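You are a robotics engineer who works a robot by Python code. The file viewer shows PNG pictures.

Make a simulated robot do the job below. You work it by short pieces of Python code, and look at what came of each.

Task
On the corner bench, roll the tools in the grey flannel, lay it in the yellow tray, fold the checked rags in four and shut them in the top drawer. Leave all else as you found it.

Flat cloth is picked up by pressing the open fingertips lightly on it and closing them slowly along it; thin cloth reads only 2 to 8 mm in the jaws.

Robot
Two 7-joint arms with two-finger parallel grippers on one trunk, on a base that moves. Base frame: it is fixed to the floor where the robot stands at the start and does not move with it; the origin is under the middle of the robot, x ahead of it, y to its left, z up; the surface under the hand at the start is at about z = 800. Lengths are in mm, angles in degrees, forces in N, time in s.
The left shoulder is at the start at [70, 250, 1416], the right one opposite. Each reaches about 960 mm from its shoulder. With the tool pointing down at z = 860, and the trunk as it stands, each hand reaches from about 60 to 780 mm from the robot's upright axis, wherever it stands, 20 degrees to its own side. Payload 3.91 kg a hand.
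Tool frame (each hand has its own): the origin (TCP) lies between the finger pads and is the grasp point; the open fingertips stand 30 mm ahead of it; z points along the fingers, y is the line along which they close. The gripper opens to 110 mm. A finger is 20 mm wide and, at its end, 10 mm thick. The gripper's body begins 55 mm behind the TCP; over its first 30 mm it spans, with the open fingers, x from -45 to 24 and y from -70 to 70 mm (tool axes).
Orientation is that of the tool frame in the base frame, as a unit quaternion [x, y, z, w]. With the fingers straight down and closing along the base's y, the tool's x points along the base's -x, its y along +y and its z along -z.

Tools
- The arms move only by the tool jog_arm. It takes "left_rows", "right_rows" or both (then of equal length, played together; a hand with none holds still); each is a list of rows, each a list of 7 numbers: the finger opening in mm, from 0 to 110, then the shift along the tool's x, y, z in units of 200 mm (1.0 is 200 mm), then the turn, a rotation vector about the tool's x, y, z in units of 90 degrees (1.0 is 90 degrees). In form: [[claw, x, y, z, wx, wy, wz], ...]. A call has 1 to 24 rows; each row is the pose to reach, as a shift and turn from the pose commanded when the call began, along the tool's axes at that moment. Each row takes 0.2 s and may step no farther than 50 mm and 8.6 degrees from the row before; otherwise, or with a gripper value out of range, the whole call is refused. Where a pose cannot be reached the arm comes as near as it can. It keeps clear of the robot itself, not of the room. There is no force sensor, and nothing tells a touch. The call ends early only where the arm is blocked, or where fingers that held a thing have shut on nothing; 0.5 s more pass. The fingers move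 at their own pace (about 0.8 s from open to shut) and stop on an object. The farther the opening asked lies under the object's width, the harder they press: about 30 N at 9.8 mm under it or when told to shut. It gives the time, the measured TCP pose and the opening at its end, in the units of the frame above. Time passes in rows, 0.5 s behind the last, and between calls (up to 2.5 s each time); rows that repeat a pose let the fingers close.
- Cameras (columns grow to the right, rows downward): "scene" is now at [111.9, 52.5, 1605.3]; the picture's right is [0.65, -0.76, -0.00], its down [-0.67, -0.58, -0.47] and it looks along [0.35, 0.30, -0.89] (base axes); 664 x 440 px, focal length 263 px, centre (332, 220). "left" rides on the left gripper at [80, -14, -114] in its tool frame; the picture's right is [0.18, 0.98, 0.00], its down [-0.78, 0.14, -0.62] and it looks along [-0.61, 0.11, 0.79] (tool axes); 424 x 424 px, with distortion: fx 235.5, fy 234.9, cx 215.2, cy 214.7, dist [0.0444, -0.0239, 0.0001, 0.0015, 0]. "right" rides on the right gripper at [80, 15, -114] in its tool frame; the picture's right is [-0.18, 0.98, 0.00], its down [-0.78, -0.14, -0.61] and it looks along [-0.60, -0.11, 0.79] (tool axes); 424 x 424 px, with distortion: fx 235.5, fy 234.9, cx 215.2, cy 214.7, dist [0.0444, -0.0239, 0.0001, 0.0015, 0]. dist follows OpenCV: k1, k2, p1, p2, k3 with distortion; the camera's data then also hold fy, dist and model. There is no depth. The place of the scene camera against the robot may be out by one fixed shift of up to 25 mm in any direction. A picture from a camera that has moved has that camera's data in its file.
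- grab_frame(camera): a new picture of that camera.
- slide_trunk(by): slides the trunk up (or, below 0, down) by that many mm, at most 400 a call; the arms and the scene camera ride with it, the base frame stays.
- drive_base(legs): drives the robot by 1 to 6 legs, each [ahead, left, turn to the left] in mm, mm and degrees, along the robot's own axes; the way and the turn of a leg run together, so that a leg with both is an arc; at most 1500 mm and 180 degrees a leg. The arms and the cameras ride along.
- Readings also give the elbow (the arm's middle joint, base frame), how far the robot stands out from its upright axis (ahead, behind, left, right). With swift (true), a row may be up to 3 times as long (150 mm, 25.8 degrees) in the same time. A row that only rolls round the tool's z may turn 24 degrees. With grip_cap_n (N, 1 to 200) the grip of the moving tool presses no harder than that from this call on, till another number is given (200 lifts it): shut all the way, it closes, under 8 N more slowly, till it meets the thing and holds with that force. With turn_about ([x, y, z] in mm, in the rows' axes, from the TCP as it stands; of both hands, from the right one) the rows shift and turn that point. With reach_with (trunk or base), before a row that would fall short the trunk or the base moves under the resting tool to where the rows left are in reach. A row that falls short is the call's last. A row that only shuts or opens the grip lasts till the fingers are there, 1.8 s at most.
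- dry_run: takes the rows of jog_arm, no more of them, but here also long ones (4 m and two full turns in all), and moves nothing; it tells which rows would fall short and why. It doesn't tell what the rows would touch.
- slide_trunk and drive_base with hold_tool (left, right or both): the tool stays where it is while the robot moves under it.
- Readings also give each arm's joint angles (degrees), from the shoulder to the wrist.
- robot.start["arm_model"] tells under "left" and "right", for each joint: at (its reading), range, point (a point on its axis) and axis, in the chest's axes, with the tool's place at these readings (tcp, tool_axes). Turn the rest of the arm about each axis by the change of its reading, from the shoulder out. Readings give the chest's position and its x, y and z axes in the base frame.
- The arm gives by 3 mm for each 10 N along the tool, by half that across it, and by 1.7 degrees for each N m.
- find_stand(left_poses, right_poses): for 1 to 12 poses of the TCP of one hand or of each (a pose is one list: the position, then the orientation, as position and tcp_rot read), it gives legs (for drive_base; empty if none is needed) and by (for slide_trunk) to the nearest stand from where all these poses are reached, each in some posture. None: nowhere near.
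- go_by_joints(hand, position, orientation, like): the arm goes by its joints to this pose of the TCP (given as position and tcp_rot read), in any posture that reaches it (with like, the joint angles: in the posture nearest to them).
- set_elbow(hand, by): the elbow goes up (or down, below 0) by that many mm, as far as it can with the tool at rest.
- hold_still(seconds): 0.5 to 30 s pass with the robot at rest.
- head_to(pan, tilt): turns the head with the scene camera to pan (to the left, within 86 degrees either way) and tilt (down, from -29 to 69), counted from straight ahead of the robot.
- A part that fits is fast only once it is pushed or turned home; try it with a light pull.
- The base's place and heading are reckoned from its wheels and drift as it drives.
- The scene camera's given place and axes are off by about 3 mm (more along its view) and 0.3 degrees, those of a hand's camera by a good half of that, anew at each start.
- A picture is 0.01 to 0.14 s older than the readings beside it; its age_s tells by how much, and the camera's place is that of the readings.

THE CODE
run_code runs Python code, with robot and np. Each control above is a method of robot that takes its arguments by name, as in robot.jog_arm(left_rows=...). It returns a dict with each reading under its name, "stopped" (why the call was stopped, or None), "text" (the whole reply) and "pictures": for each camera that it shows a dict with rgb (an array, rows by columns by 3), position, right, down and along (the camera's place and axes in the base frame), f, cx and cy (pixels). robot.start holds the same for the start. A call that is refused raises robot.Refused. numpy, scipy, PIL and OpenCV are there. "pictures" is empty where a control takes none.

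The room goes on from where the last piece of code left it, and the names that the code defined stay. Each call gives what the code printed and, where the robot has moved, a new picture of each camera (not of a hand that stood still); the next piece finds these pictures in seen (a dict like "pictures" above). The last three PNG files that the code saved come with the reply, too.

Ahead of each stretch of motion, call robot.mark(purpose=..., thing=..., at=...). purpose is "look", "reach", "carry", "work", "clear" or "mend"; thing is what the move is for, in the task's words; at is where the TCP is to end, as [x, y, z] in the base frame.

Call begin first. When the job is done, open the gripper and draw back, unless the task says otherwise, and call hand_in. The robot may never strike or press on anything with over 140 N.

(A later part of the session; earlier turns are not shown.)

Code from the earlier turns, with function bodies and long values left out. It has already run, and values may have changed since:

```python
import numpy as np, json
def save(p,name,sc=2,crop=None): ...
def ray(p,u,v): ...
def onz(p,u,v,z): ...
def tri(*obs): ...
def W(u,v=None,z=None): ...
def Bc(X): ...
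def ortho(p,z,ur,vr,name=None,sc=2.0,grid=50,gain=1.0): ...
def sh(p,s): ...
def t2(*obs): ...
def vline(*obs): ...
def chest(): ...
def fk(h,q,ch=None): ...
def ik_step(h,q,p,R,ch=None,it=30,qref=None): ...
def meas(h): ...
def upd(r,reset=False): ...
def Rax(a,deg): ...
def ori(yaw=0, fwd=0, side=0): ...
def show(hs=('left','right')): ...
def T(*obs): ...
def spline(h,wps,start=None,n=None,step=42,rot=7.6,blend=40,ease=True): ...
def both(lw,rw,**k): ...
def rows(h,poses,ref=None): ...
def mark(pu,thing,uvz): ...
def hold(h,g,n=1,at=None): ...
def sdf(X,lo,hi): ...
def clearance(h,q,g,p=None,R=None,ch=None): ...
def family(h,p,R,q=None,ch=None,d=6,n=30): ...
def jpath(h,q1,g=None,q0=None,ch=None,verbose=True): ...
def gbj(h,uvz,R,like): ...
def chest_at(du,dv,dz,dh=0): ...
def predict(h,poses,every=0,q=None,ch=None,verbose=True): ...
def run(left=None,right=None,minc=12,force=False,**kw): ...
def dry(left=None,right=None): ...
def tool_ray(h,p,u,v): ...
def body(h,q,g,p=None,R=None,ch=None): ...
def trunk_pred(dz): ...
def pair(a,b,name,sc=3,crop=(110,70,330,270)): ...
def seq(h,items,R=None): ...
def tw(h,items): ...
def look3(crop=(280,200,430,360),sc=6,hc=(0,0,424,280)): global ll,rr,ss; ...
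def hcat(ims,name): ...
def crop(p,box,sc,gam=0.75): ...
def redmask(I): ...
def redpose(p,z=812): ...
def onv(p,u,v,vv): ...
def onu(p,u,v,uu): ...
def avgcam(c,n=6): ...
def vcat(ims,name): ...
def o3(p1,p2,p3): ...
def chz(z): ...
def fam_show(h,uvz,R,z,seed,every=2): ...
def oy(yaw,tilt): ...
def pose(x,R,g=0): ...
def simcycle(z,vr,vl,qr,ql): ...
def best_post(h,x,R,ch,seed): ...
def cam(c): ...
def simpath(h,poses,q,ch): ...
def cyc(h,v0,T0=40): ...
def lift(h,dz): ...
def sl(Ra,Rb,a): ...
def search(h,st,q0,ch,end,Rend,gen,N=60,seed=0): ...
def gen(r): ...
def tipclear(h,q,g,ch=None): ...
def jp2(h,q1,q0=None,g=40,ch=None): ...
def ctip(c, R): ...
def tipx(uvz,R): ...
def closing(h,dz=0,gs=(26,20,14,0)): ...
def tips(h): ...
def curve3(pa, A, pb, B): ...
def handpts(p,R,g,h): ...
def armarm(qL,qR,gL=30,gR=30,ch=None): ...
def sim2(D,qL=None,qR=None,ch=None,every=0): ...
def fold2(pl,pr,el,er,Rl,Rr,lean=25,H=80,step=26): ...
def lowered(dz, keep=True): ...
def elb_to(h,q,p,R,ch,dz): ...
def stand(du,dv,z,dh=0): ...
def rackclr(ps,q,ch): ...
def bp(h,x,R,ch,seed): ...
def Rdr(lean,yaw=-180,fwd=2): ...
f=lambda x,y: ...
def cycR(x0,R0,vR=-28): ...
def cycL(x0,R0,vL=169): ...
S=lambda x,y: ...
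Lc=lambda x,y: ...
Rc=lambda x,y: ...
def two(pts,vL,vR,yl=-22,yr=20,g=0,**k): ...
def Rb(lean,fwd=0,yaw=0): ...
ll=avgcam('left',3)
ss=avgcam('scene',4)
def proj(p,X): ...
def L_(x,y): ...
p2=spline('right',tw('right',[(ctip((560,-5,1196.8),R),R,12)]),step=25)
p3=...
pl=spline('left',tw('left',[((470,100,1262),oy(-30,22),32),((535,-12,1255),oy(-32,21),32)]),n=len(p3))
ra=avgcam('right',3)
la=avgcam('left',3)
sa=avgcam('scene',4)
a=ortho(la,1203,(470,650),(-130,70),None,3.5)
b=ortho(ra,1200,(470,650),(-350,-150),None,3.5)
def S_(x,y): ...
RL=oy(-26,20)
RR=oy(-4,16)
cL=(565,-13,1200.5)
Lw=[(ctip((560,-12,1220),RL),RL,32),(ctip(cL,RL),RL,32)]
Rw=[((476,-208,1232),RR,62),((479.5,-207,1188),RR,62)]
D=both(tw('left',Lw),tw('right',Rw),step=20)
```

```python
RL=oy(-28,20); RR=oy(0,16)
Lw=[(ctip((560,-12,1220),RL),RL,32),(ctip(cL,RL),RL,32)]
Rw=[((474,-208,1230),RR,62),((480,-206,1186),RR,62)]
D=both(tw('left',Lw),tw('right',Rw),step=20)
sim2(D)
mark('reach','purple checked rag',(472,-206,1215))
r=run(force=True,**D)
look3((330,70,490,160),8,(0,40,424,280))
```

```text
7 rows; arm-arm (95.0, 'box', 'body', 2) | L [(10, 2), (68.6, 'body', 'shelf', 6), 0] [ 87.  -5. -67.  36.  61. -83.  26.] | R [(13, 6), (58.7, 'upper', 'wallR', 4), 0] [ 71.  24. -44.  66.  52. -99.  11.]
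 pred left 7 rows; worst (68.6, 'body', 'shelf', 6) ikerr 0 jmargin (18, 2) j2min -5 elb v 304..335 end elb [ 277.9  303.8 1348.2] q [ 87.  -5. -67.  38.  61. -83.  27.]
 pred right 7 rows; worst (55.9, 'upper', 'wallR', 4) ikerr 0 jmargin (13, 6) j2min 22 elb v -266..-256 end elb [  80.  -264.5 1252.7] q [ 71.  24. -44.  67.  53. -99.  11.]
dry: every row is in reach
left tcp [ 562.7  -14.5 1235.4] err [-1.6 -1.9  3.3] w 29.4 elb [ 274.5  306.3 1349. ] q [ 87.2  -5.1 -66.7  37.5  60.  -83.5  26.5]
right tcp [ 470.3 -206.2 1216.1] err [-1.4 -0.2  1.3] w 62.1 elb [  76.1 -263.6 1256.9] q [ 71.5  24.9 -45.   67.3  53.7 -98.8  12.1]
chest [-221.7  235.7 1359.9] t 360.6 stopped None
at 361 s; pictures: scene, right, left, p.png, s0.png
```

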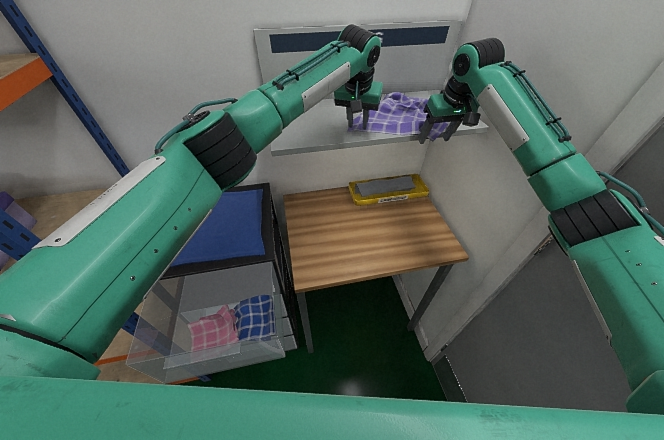

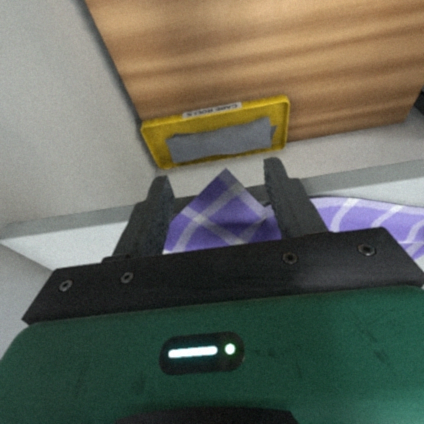

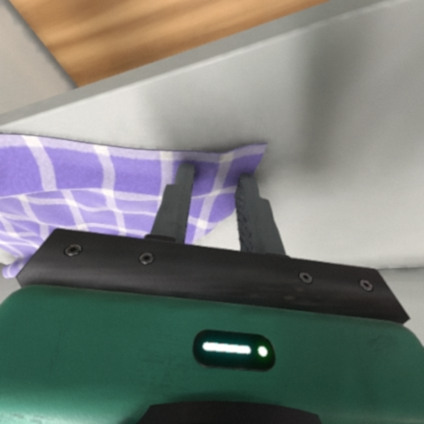

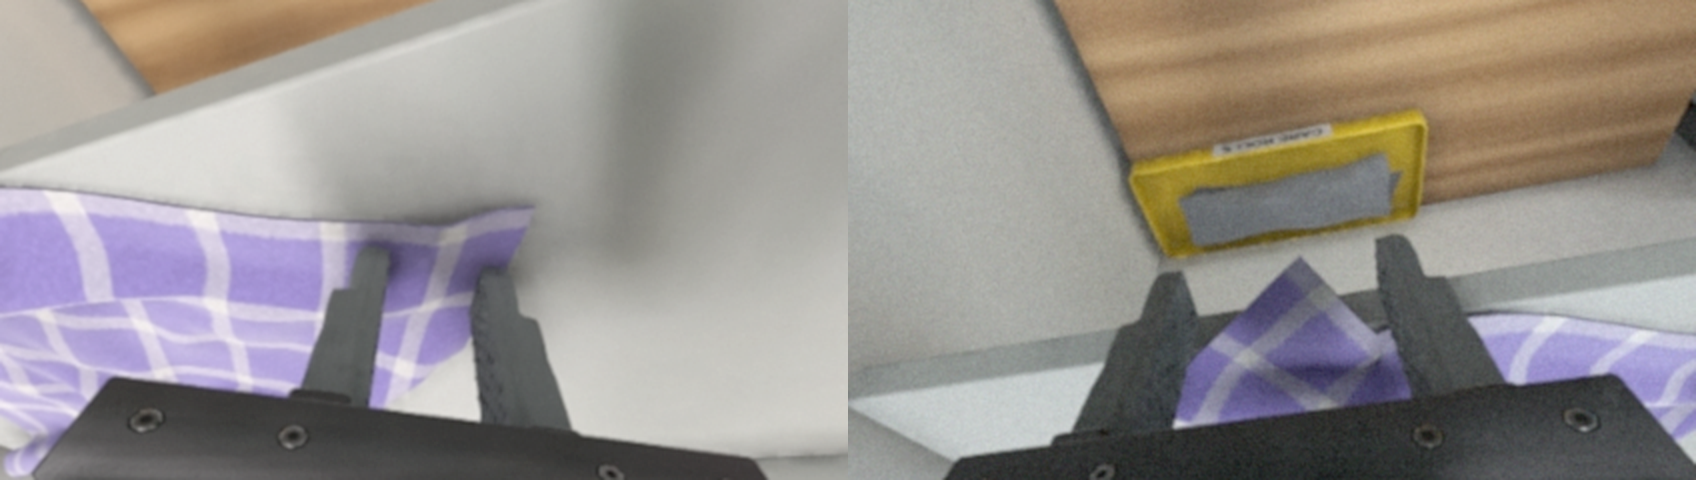

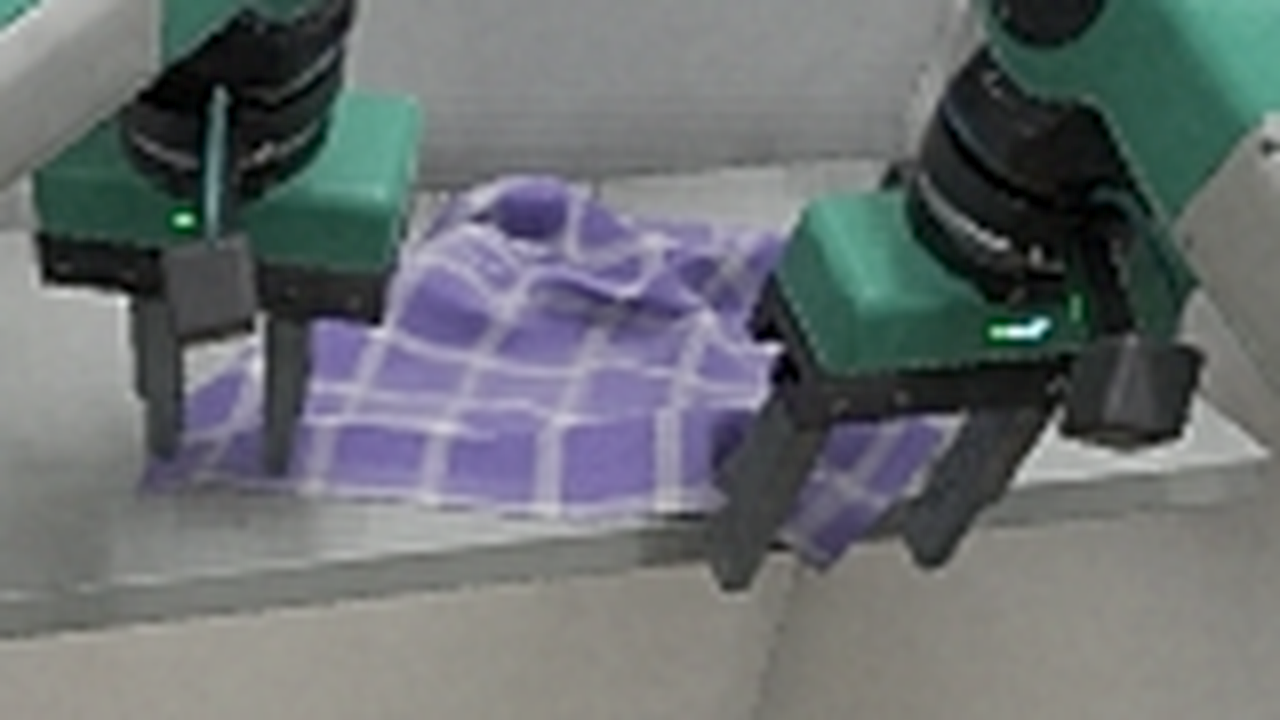

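```python
mark('work','purple checked rag',(474,-204,1214))
pr=[pose((481,-205.5,1186),RR,g) for g in (48,34,20,0)]
r=run(force=True,left=closing('left',0,(25,19,12,0)),right=pr,grip_cap_n=22)
look3((330,70,490,160),8,(0,40,424,280))
```

```text
pred left 4 rows; worst (68.6, 'body', 'shelf', 0) ikerr 0 jmargin (18, 2) j2min -5 elb v 302..302 end elb [ 275.7  301.5 1347.3] q [ 87.  -5. -67.  37.  60. -83.  26.]
 pred right 4 rows; worst (56.4, 'upper', 'wallR', 0) ikerr 0 jmargin (16, 6) j2min 24 elb v -266..-266 end elb [  79.5 -265.6 1256.1] q [ 72.  24. -45.  66.  54. -99.  12.]
dry: every row is in reach
left tcp [ 562.6  -14.8 1235.4] err [-1.6 -2.2  3.3] w 2.6 elb [ 274.5  306.3 1349. ] q [ 87.2  -5.1 -66.7  37.5  59.8 -83.5  26.3]
right tcp [ 471.4 -206.1 1215.7] err [-1.3 -0.6  0.9] w 1.9 elb [  77.5 -261.5 1257.9] q [ 71.7  24.6 -45.1  66.7  53.5 -98.8  11.9]
chest [-222.   235.6 1359.9] t 363.7 stopped None
at 364 s; pictures: scene, right, left, p.png, s0.png
```

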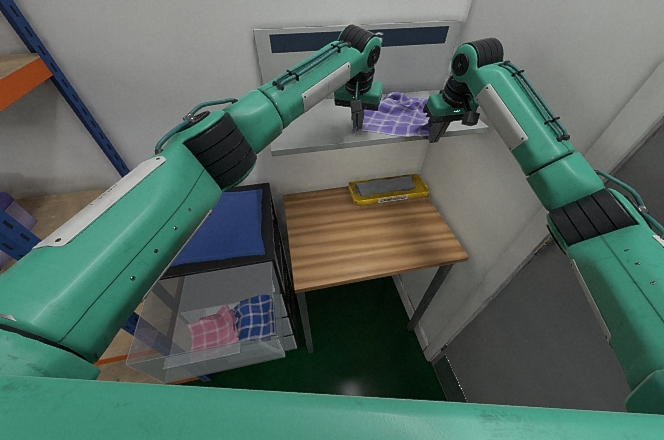

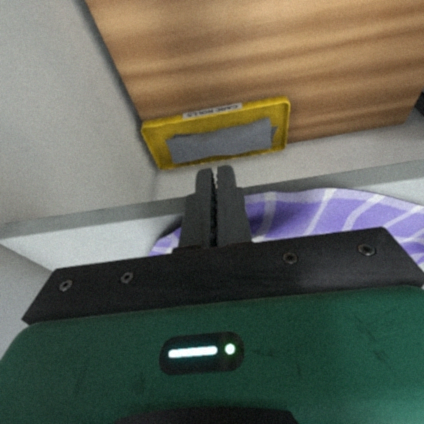

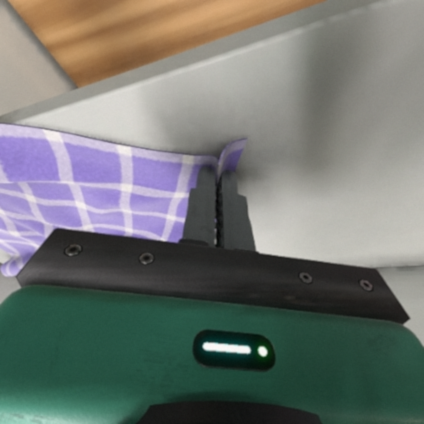

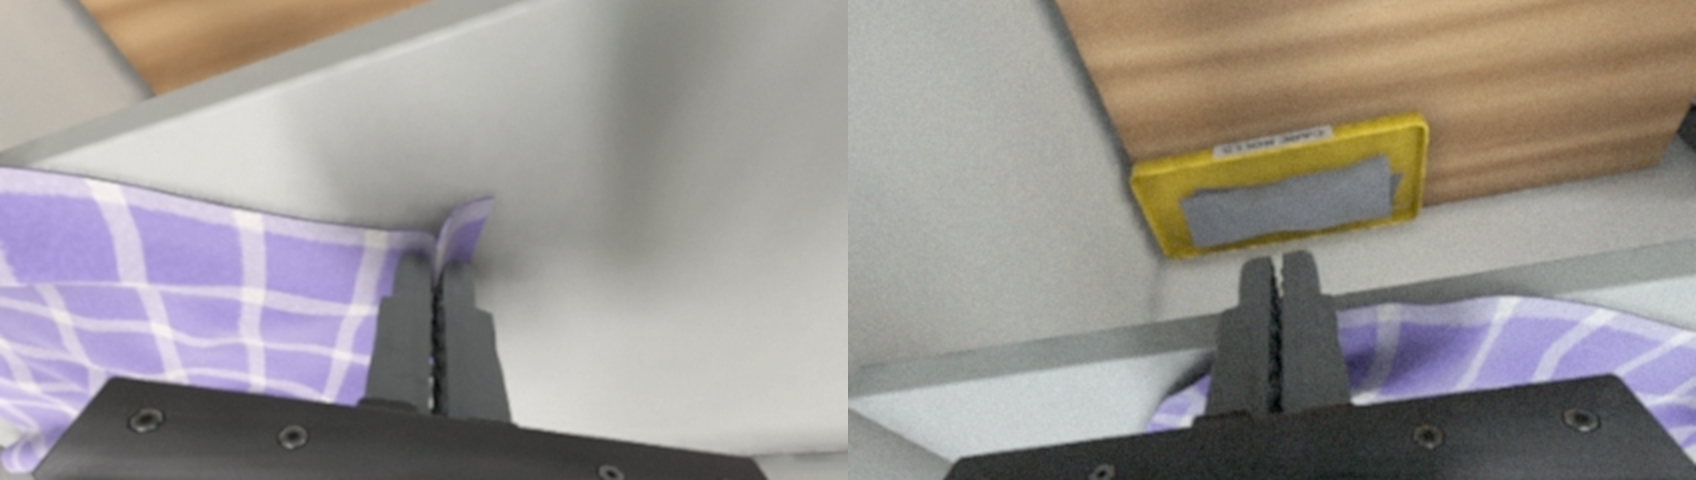

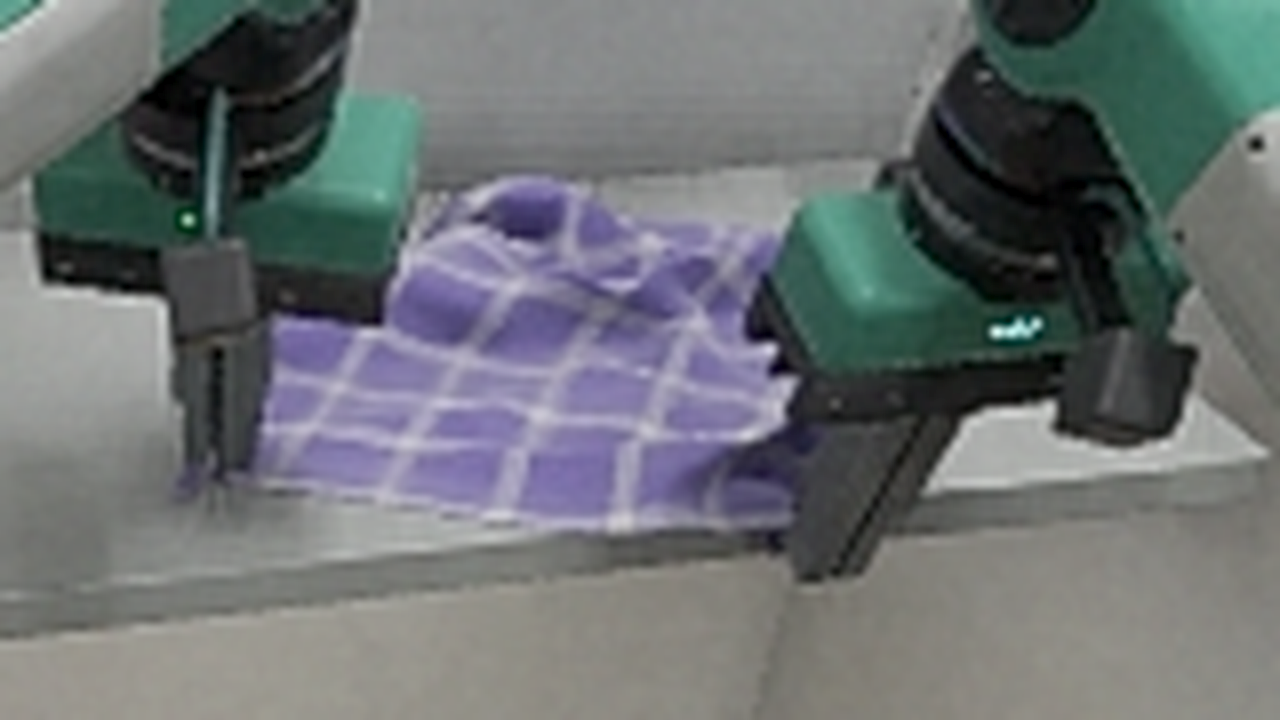

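```python
ra=avgcam('right',6); crop(ra,(140,150,300,270),8,0.6).save('c.png')
la=avgcam('left',3); crop(la,(0,100,120,260),6).save('c2.png')
sa=avgcam('scene',6); crop(sa,(410,115,460,150),24,0.6).save('s0.png')
```

```text
at 364 s; pictures: c.png, c2.png, s0.png
```

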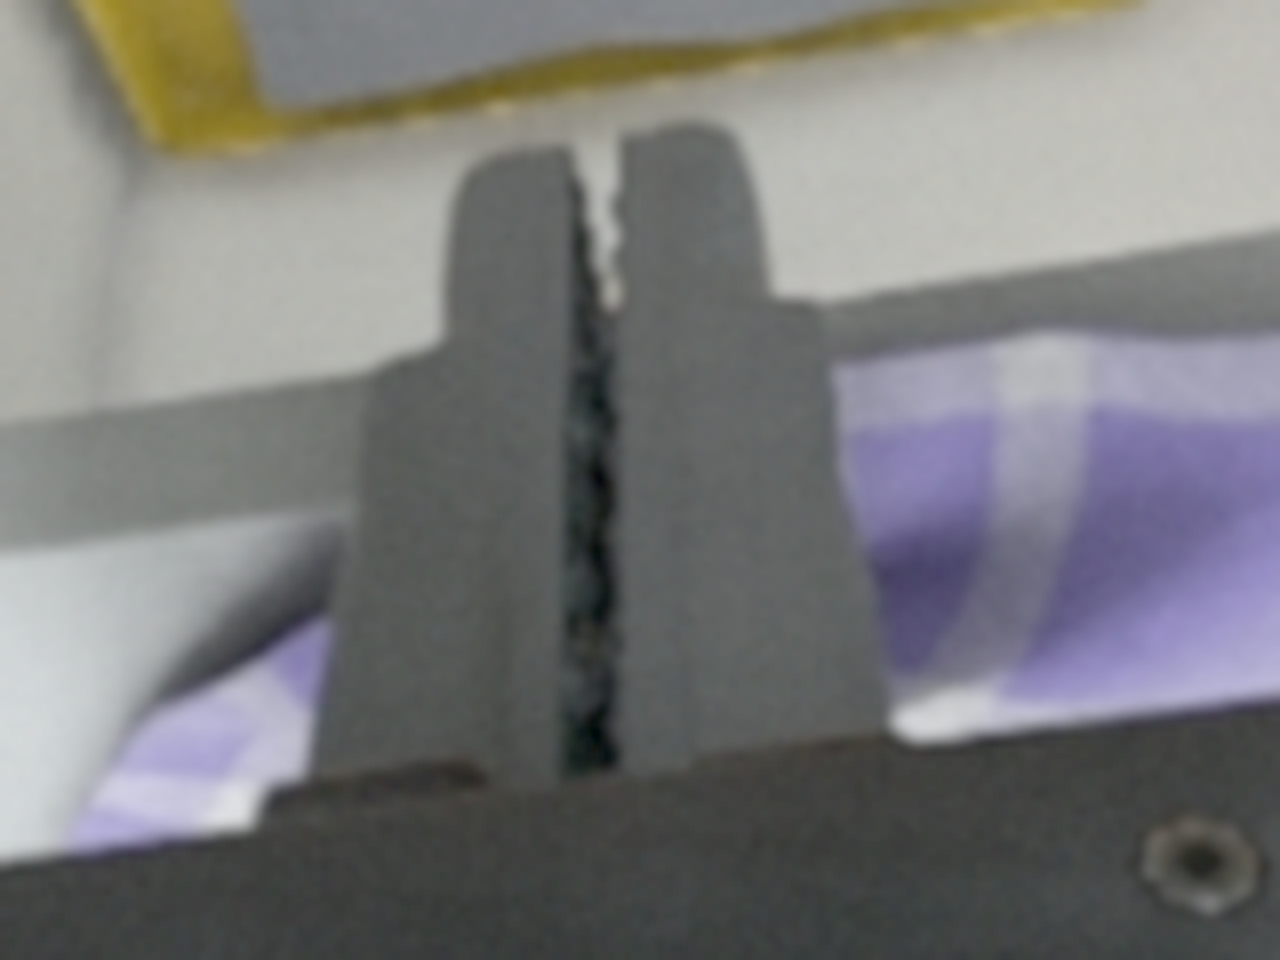

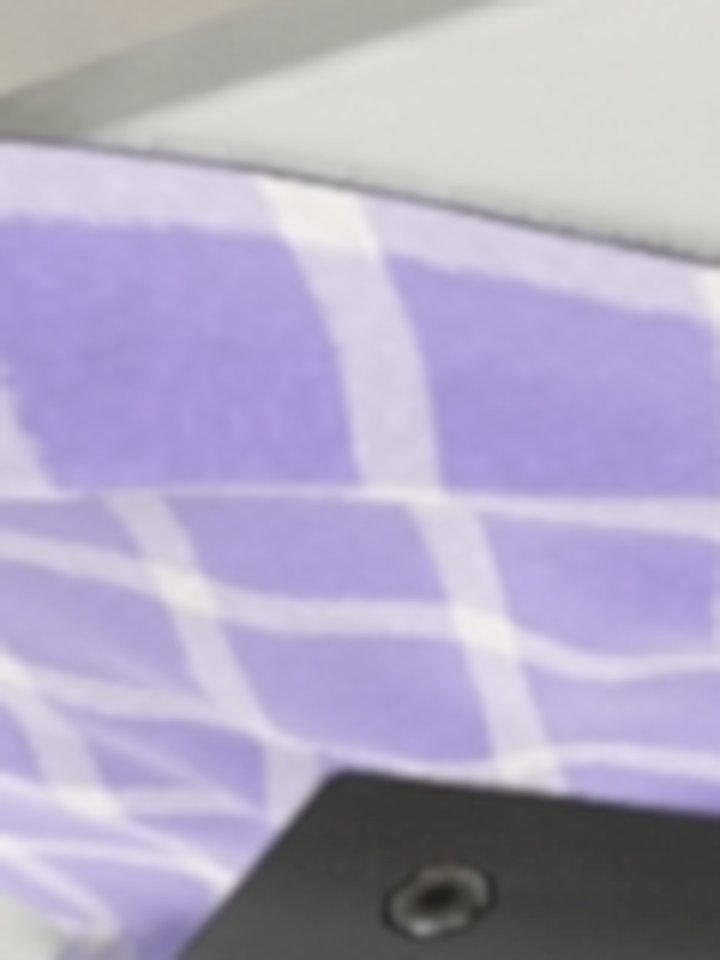

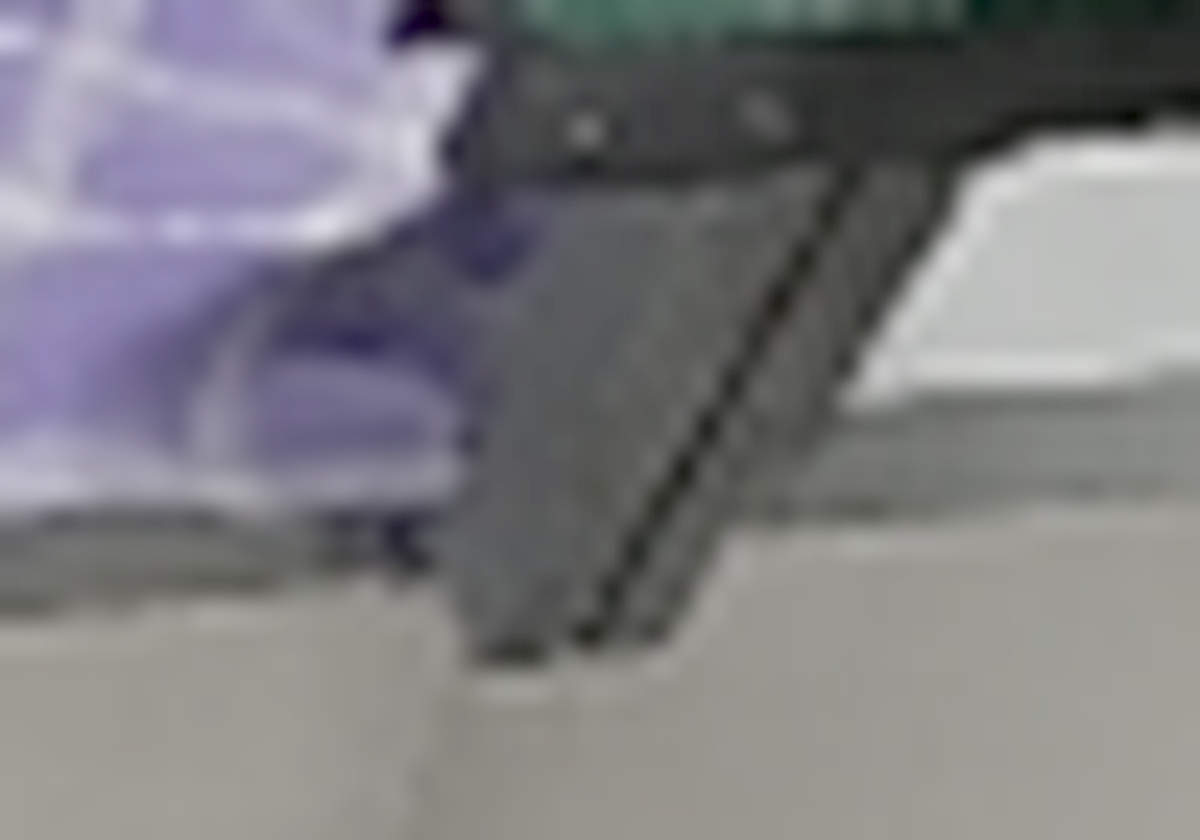

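```python
mark('carry','purple checked rag',(452,-200,1262))
D=both(tw('left',[((565,-10,1222),RL,0),((525,0,1243),oy(-26,20),0)]),tw('right',[((474,-205,1215),RR,0),((462,-200,1235),oy(6,20),0)]),step=20)
r=run(force=True,**D)
look3((330,70,490,160),8,(0,40,424,280))
```

```text
pred left 5 rows; worst (77.1, 'body', 'shelf', 0) ikerr 0 jmargin (19, 2) j2min -4 elb v 309..347 end elb [ 291.5  347.3 1345.6] q [ 87.   2. -66.  56.  61. -92.  38.]
 pred right 5 rows; worst (39.0, 'upper', 'wallR', 4) ikerr 0 jmargin (13, 6) j2min 24 elb v -283..-266 end elb [  67.4 -283.  1264.3] q [  73.   27.  -43.   74.   57. -101.    9.]
dry: every row is in reach
left tcp [ 514.2    3.3 1271.6] err [-1.6 -1.2  0.4] w 2.6 elb [ 292.1  354.7 1350.1] q [ 87.4   2.3 -67.4  56.9  61.8 -91.4  38.5]
right tcp [ 450.7 -201.4 1264. ] err [-1.1 -0.3  0.8] w 1.9 elb [  65.9 -279.6 1265.1] q [  72.3   27.6  -42.2   74.3   56.8 -101.2    9.2]
chest [-220.7  235.7 1359.6] t 365.7 stopped None
at 366 s; pictures: scene, right, left, p.png, s0.png
```

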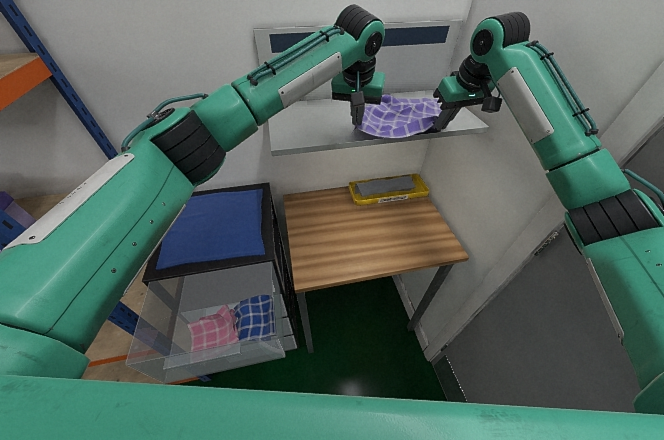

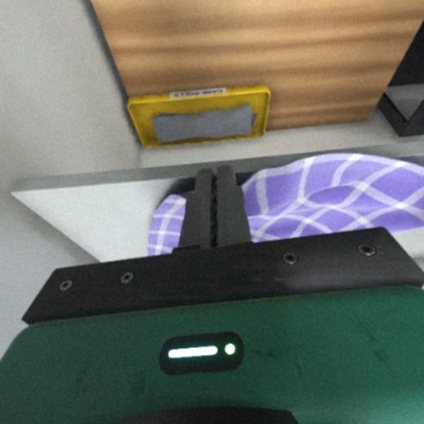

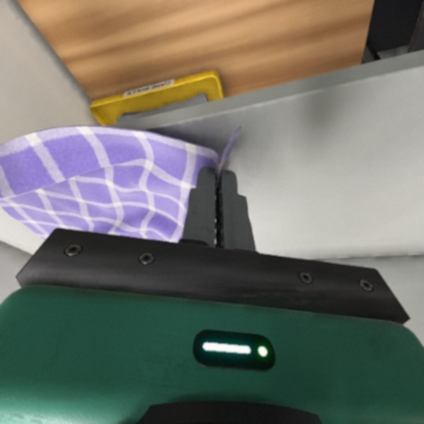

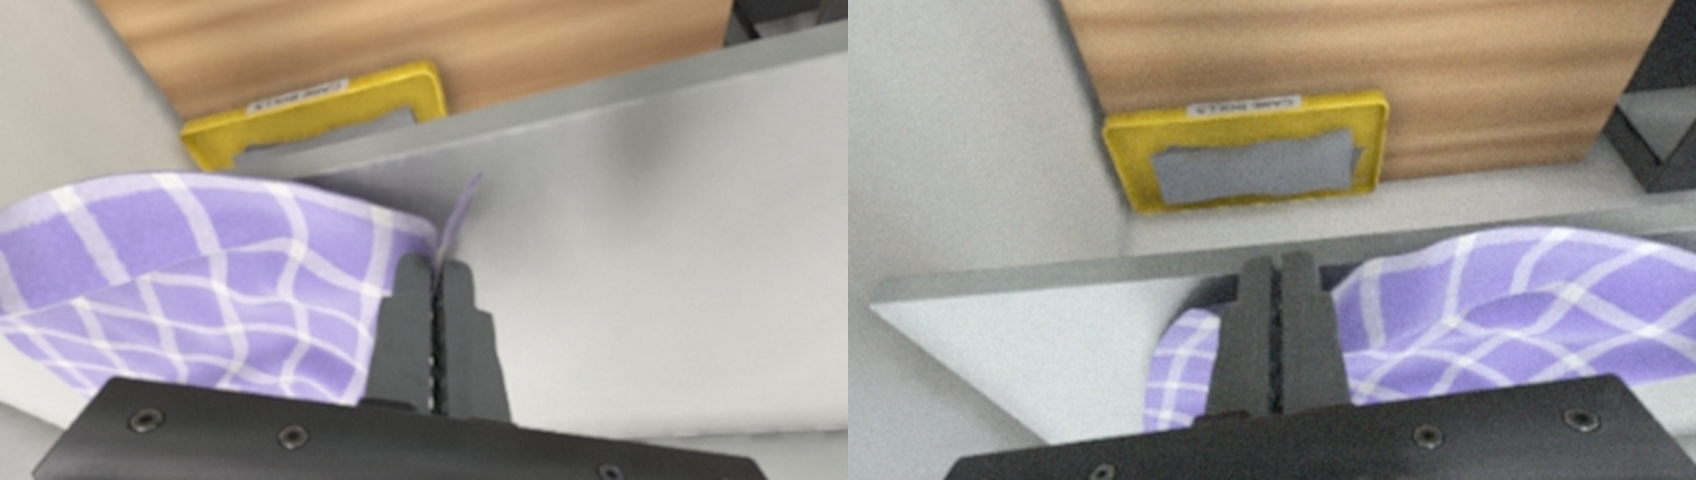

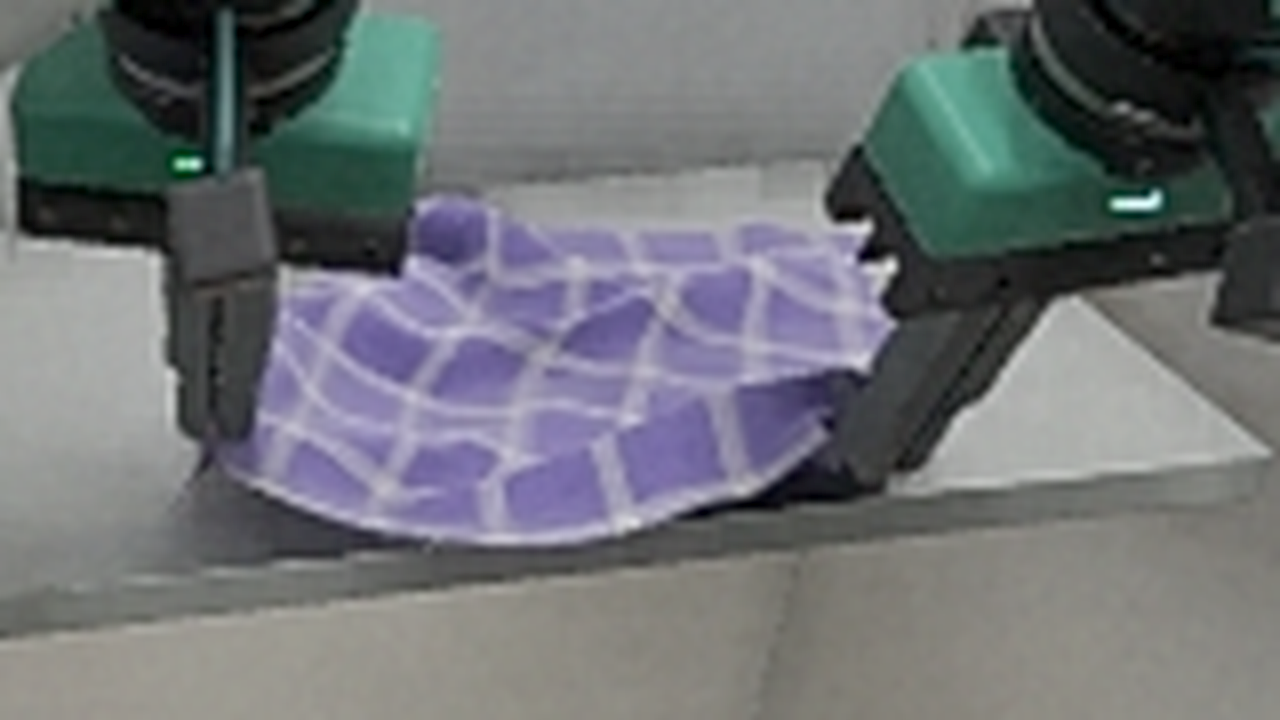

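```python
Lw=[((462,110,1246),oy(-24,24),0),((400,178,1215),oy(-22,23),0),((325,187,1135),oy(-22,20),0)]
Rw=[((450,-112,1240),oy(14,24),0),((395,-42,1210),oy(20,23),0),((320,-33,1132),oy(20,20),0)]
D=both(tw('left',Lw),tw('right',Rw),step=26)
sim2(D)
d=[np.linalg.norm((a[0]+30*a[1][:,2])-(b[0]+30*b[1][:,2])) for a,b in zip(D['left'],D['right'])]; print(np.round(d))
mark('carry','purple checked rag',(310,-37,1160))
r=run(force=True,**D)
look3((270,100,470,330),5,(0,0,424,300))
```

```text
14 rows; arm-arm (90.9, 'box', 'body', 2) | L [(15, 6), (107.6, 'body', 'shelf', 0), 0] [  69.   34.  -68.  119.   59. -100.   70.] | R [(12, 6), (41.3, 'upper', 'wallR', 13), 0] [  54.   30.  -46.  110.   56. -102.   23.]
[208. 205. 203. 203. 204. 206. 208. 212. 216. 219. 220. 220. 220. 220.]
 pred left 14 rows; worst (107.6, 'body', 'shelf', 0) ikerr 0 jmargin (14, 6) j2min 5 elb v 368..569 end elb [ 273.8  569.2 1242. ] q [  69.   33.  -68.  120.   59. -101.   70.]
 pred right 14 rows; worst (39.2, 'upper', 'wallR', 13) ikerr 0 jmargin (12, 6) j2min 25 elb v -283..-264 end elb [  10.3 -282.8 1159.8] q [  54.   30.  -46.  111.   56. -102.   23.]
dry: every row is in reach
left tcp [ 315.1  190.5 1163.2] err [-0.4 -0.4  0. ] w 2.6 elb [ 272.   571.8 1242.9] q [  68.7   33.   -68.7  119.6   58.8 -100.4   70.3]
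right tcp [ 309.8  -37.1 1161.3] err [-0.5 -0.6  1.1] w 1.9 elb [   7.3 -281.7 1165.1] q [  53.9   30.5  -46.4  110.9   56.6 -101.6   23.3]
chest [-221.7  237.4 1361.1] t 369.6 stopped None
at 370 s; pictures: scene, right, left, p.png, s0.png
```

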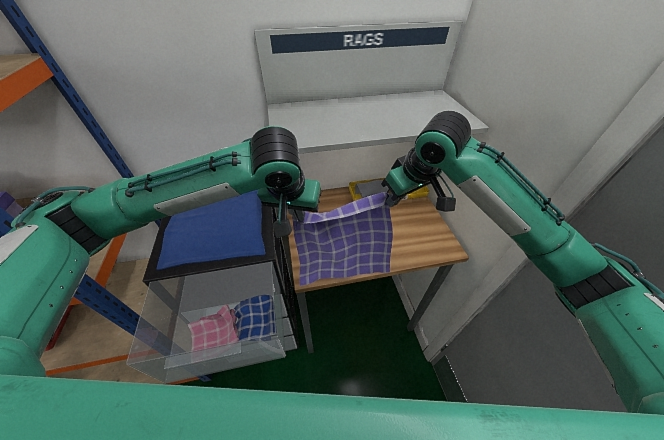

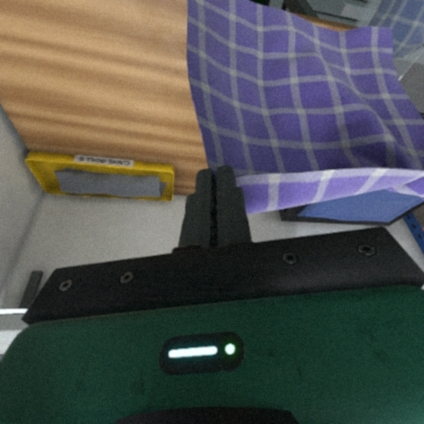

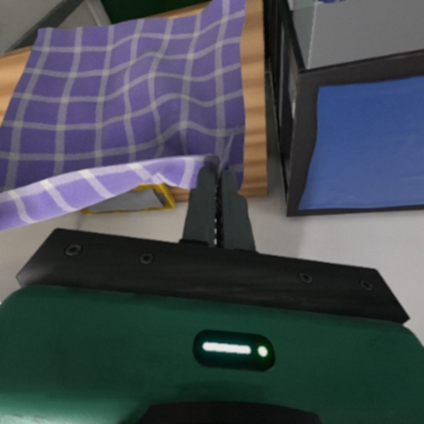

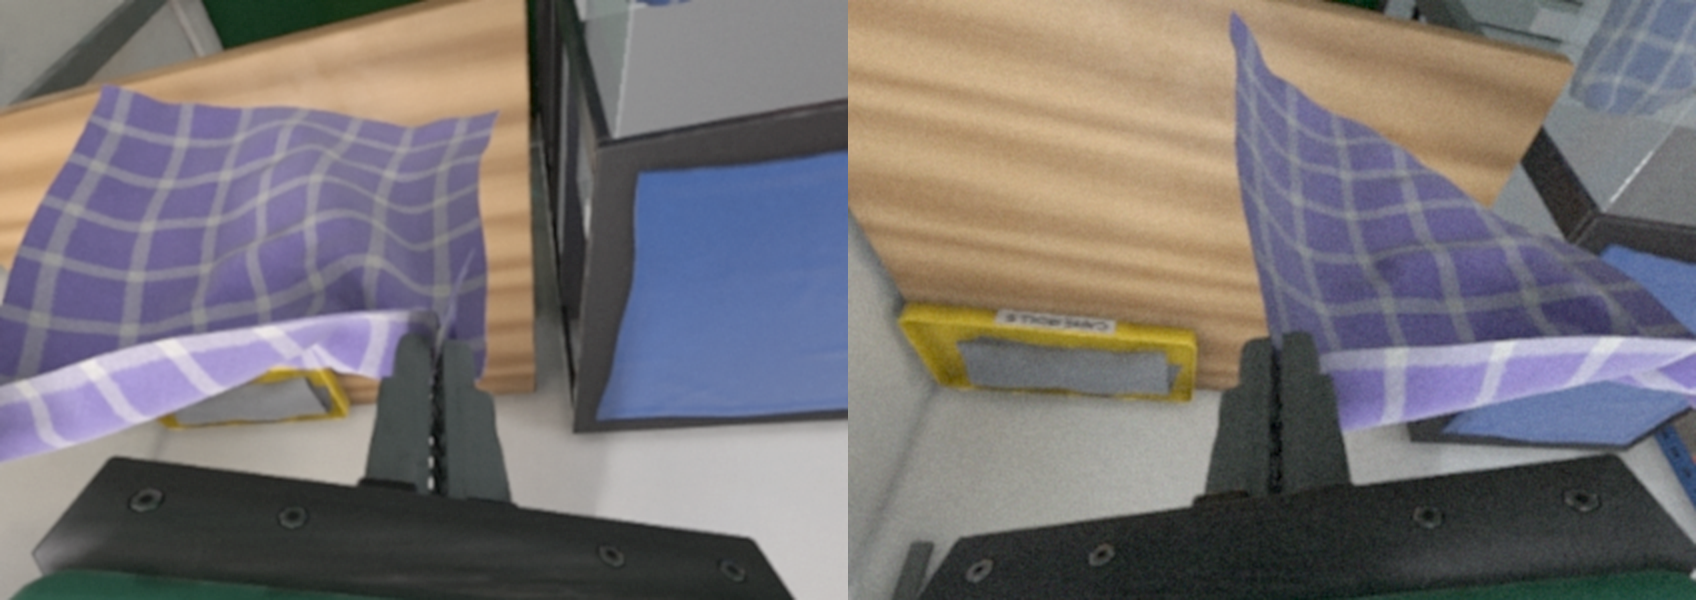

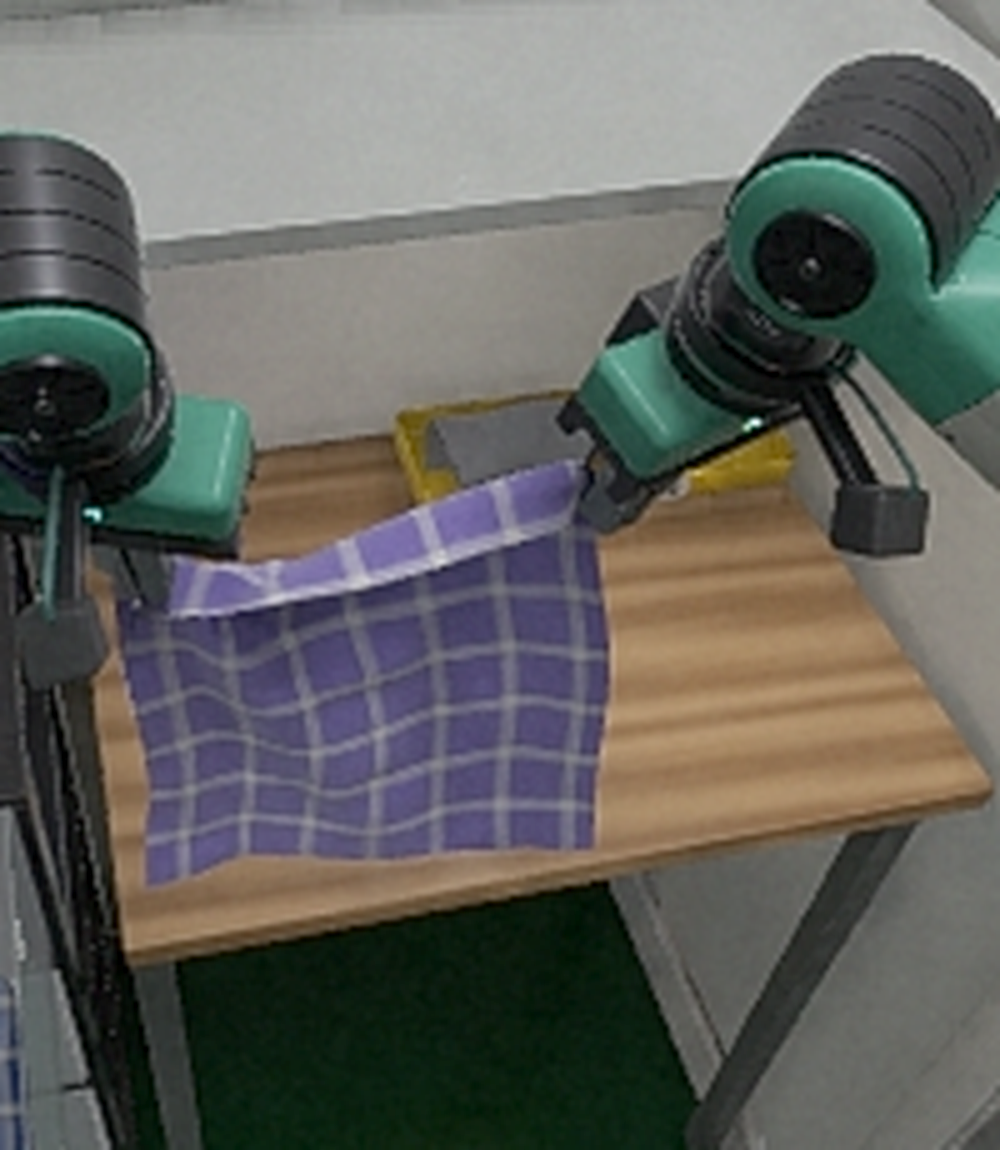

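```python
look3((270,170,430,330),6,(0,0,424,300))
```

```text
at 373 s; pictures: p.png, s0.png
```

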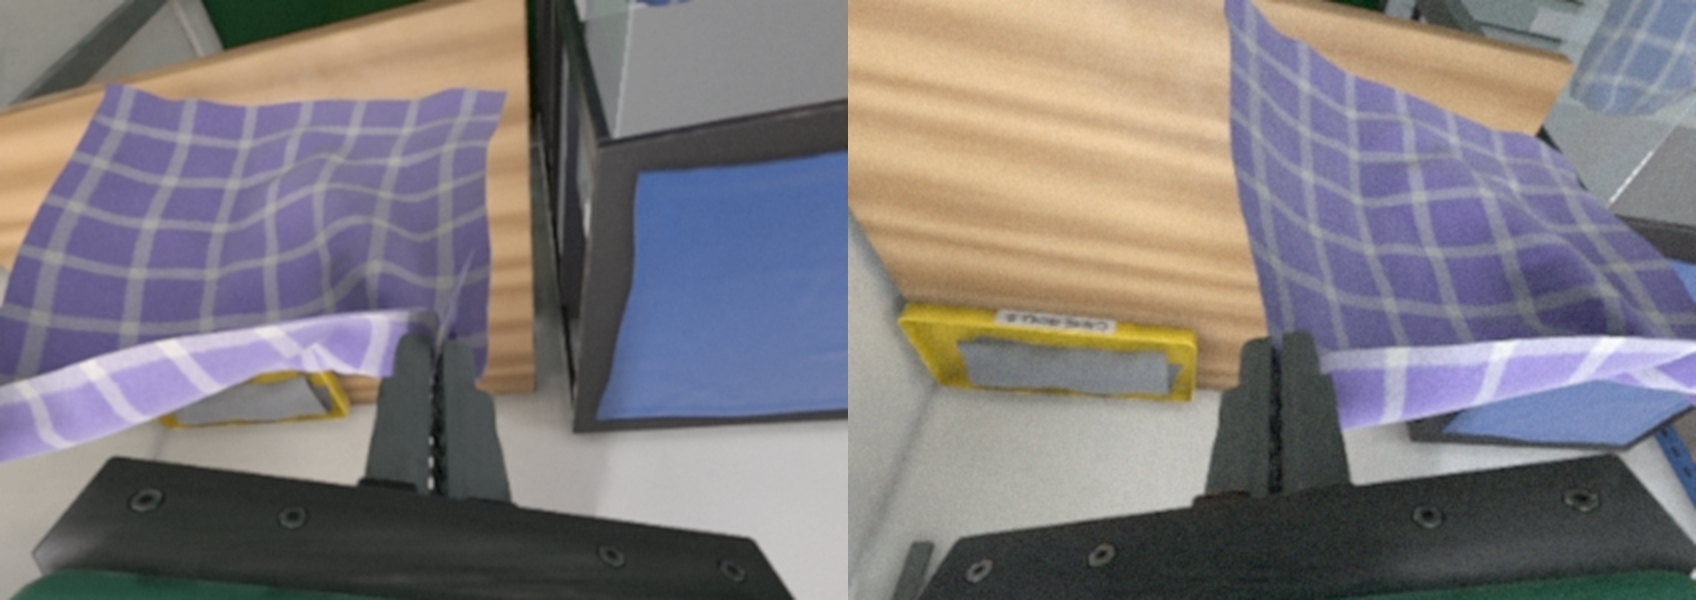

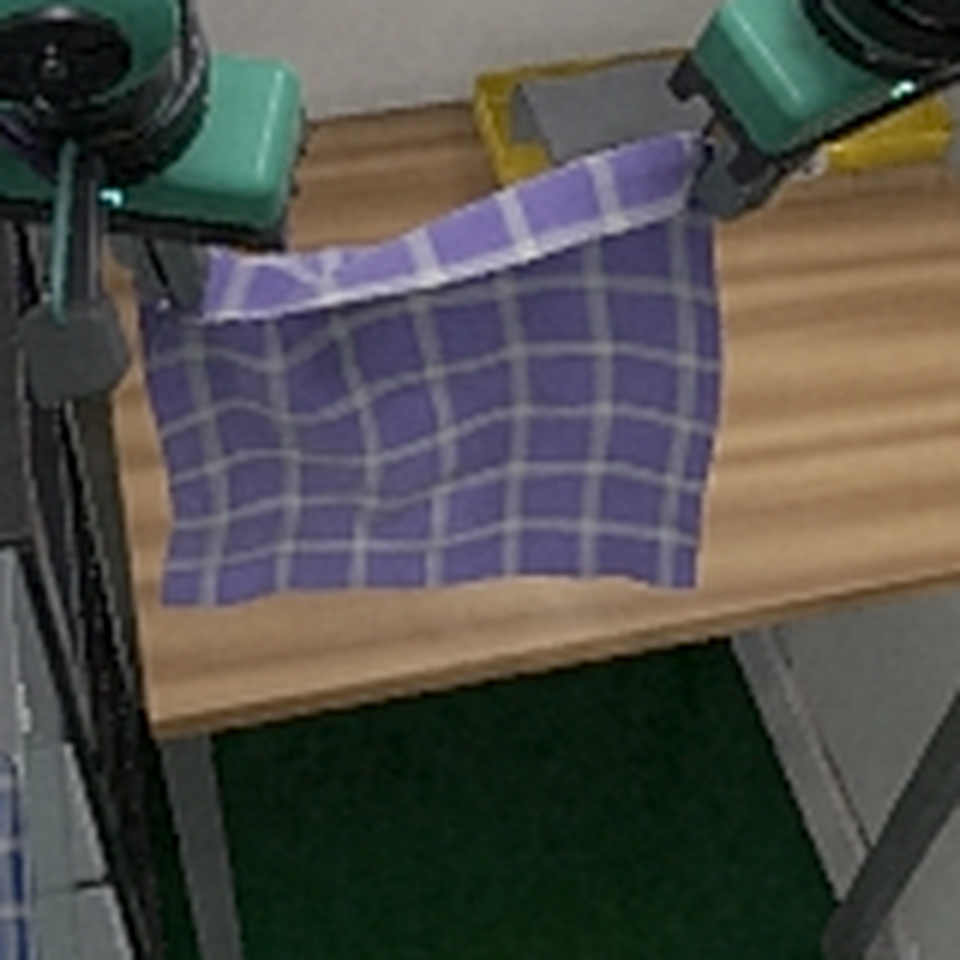

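```python
print('BL',T((ss,296.5,270.3),(ll,252,45.5)),'BR',T((ss,385.3,267.5),(ll,53,42.5)))
look3((270,170,430,330),6,(0,0,424,300))
```

```text
BL (array([364.9, 216.1, 851.5]), [5.0, 5.0]) BR (array([295.8, -48.4, 886.9]), [2.5, 2.5])
at 374 s; pictures: p.png, s0.png
```

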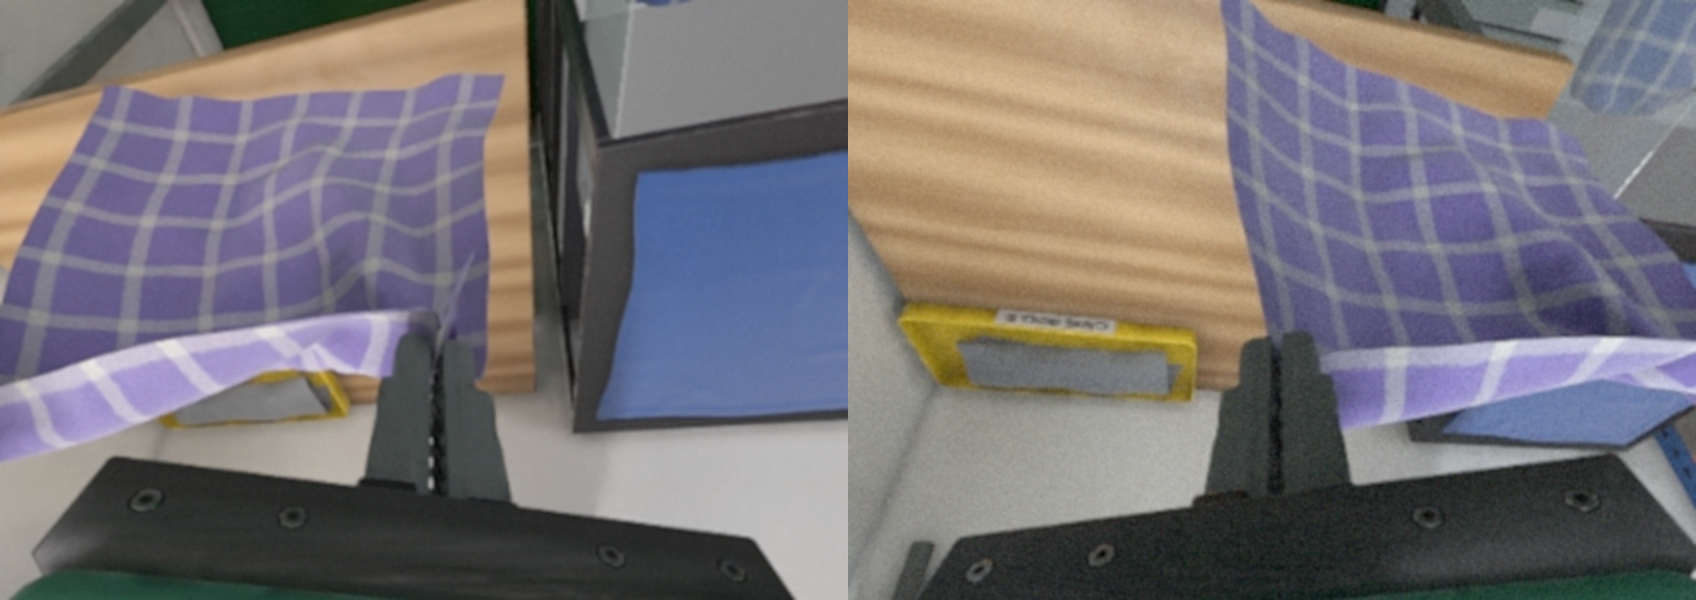

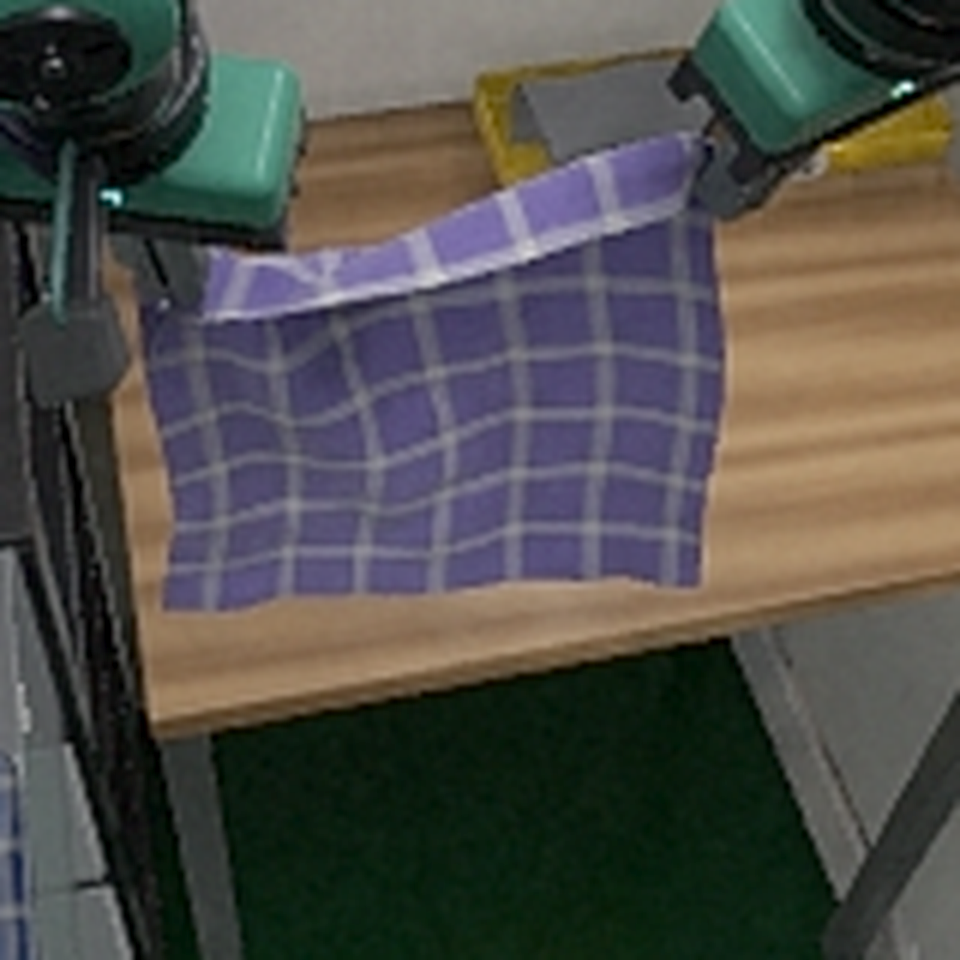

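```python
ll=cam('left'); rr=cam('right'); ss=cam('scene')
hcat([crop(ll,(20,0,280,110),3.3),crop(rr,(160,0,420,110),3.3)],'p.png')
print('BL',T((rr,349,60),(ll,251.5,37)),'BR',T((rr,188,-2),(ll,52.5,43)))
```

```text
BL (array([354. , 210.9, 835.4]), [7.1, 7.1]) BR (array([298.3, -54.4, 883.5]), [0.9, 0.9])
at 374 s; pictures: p.png
```

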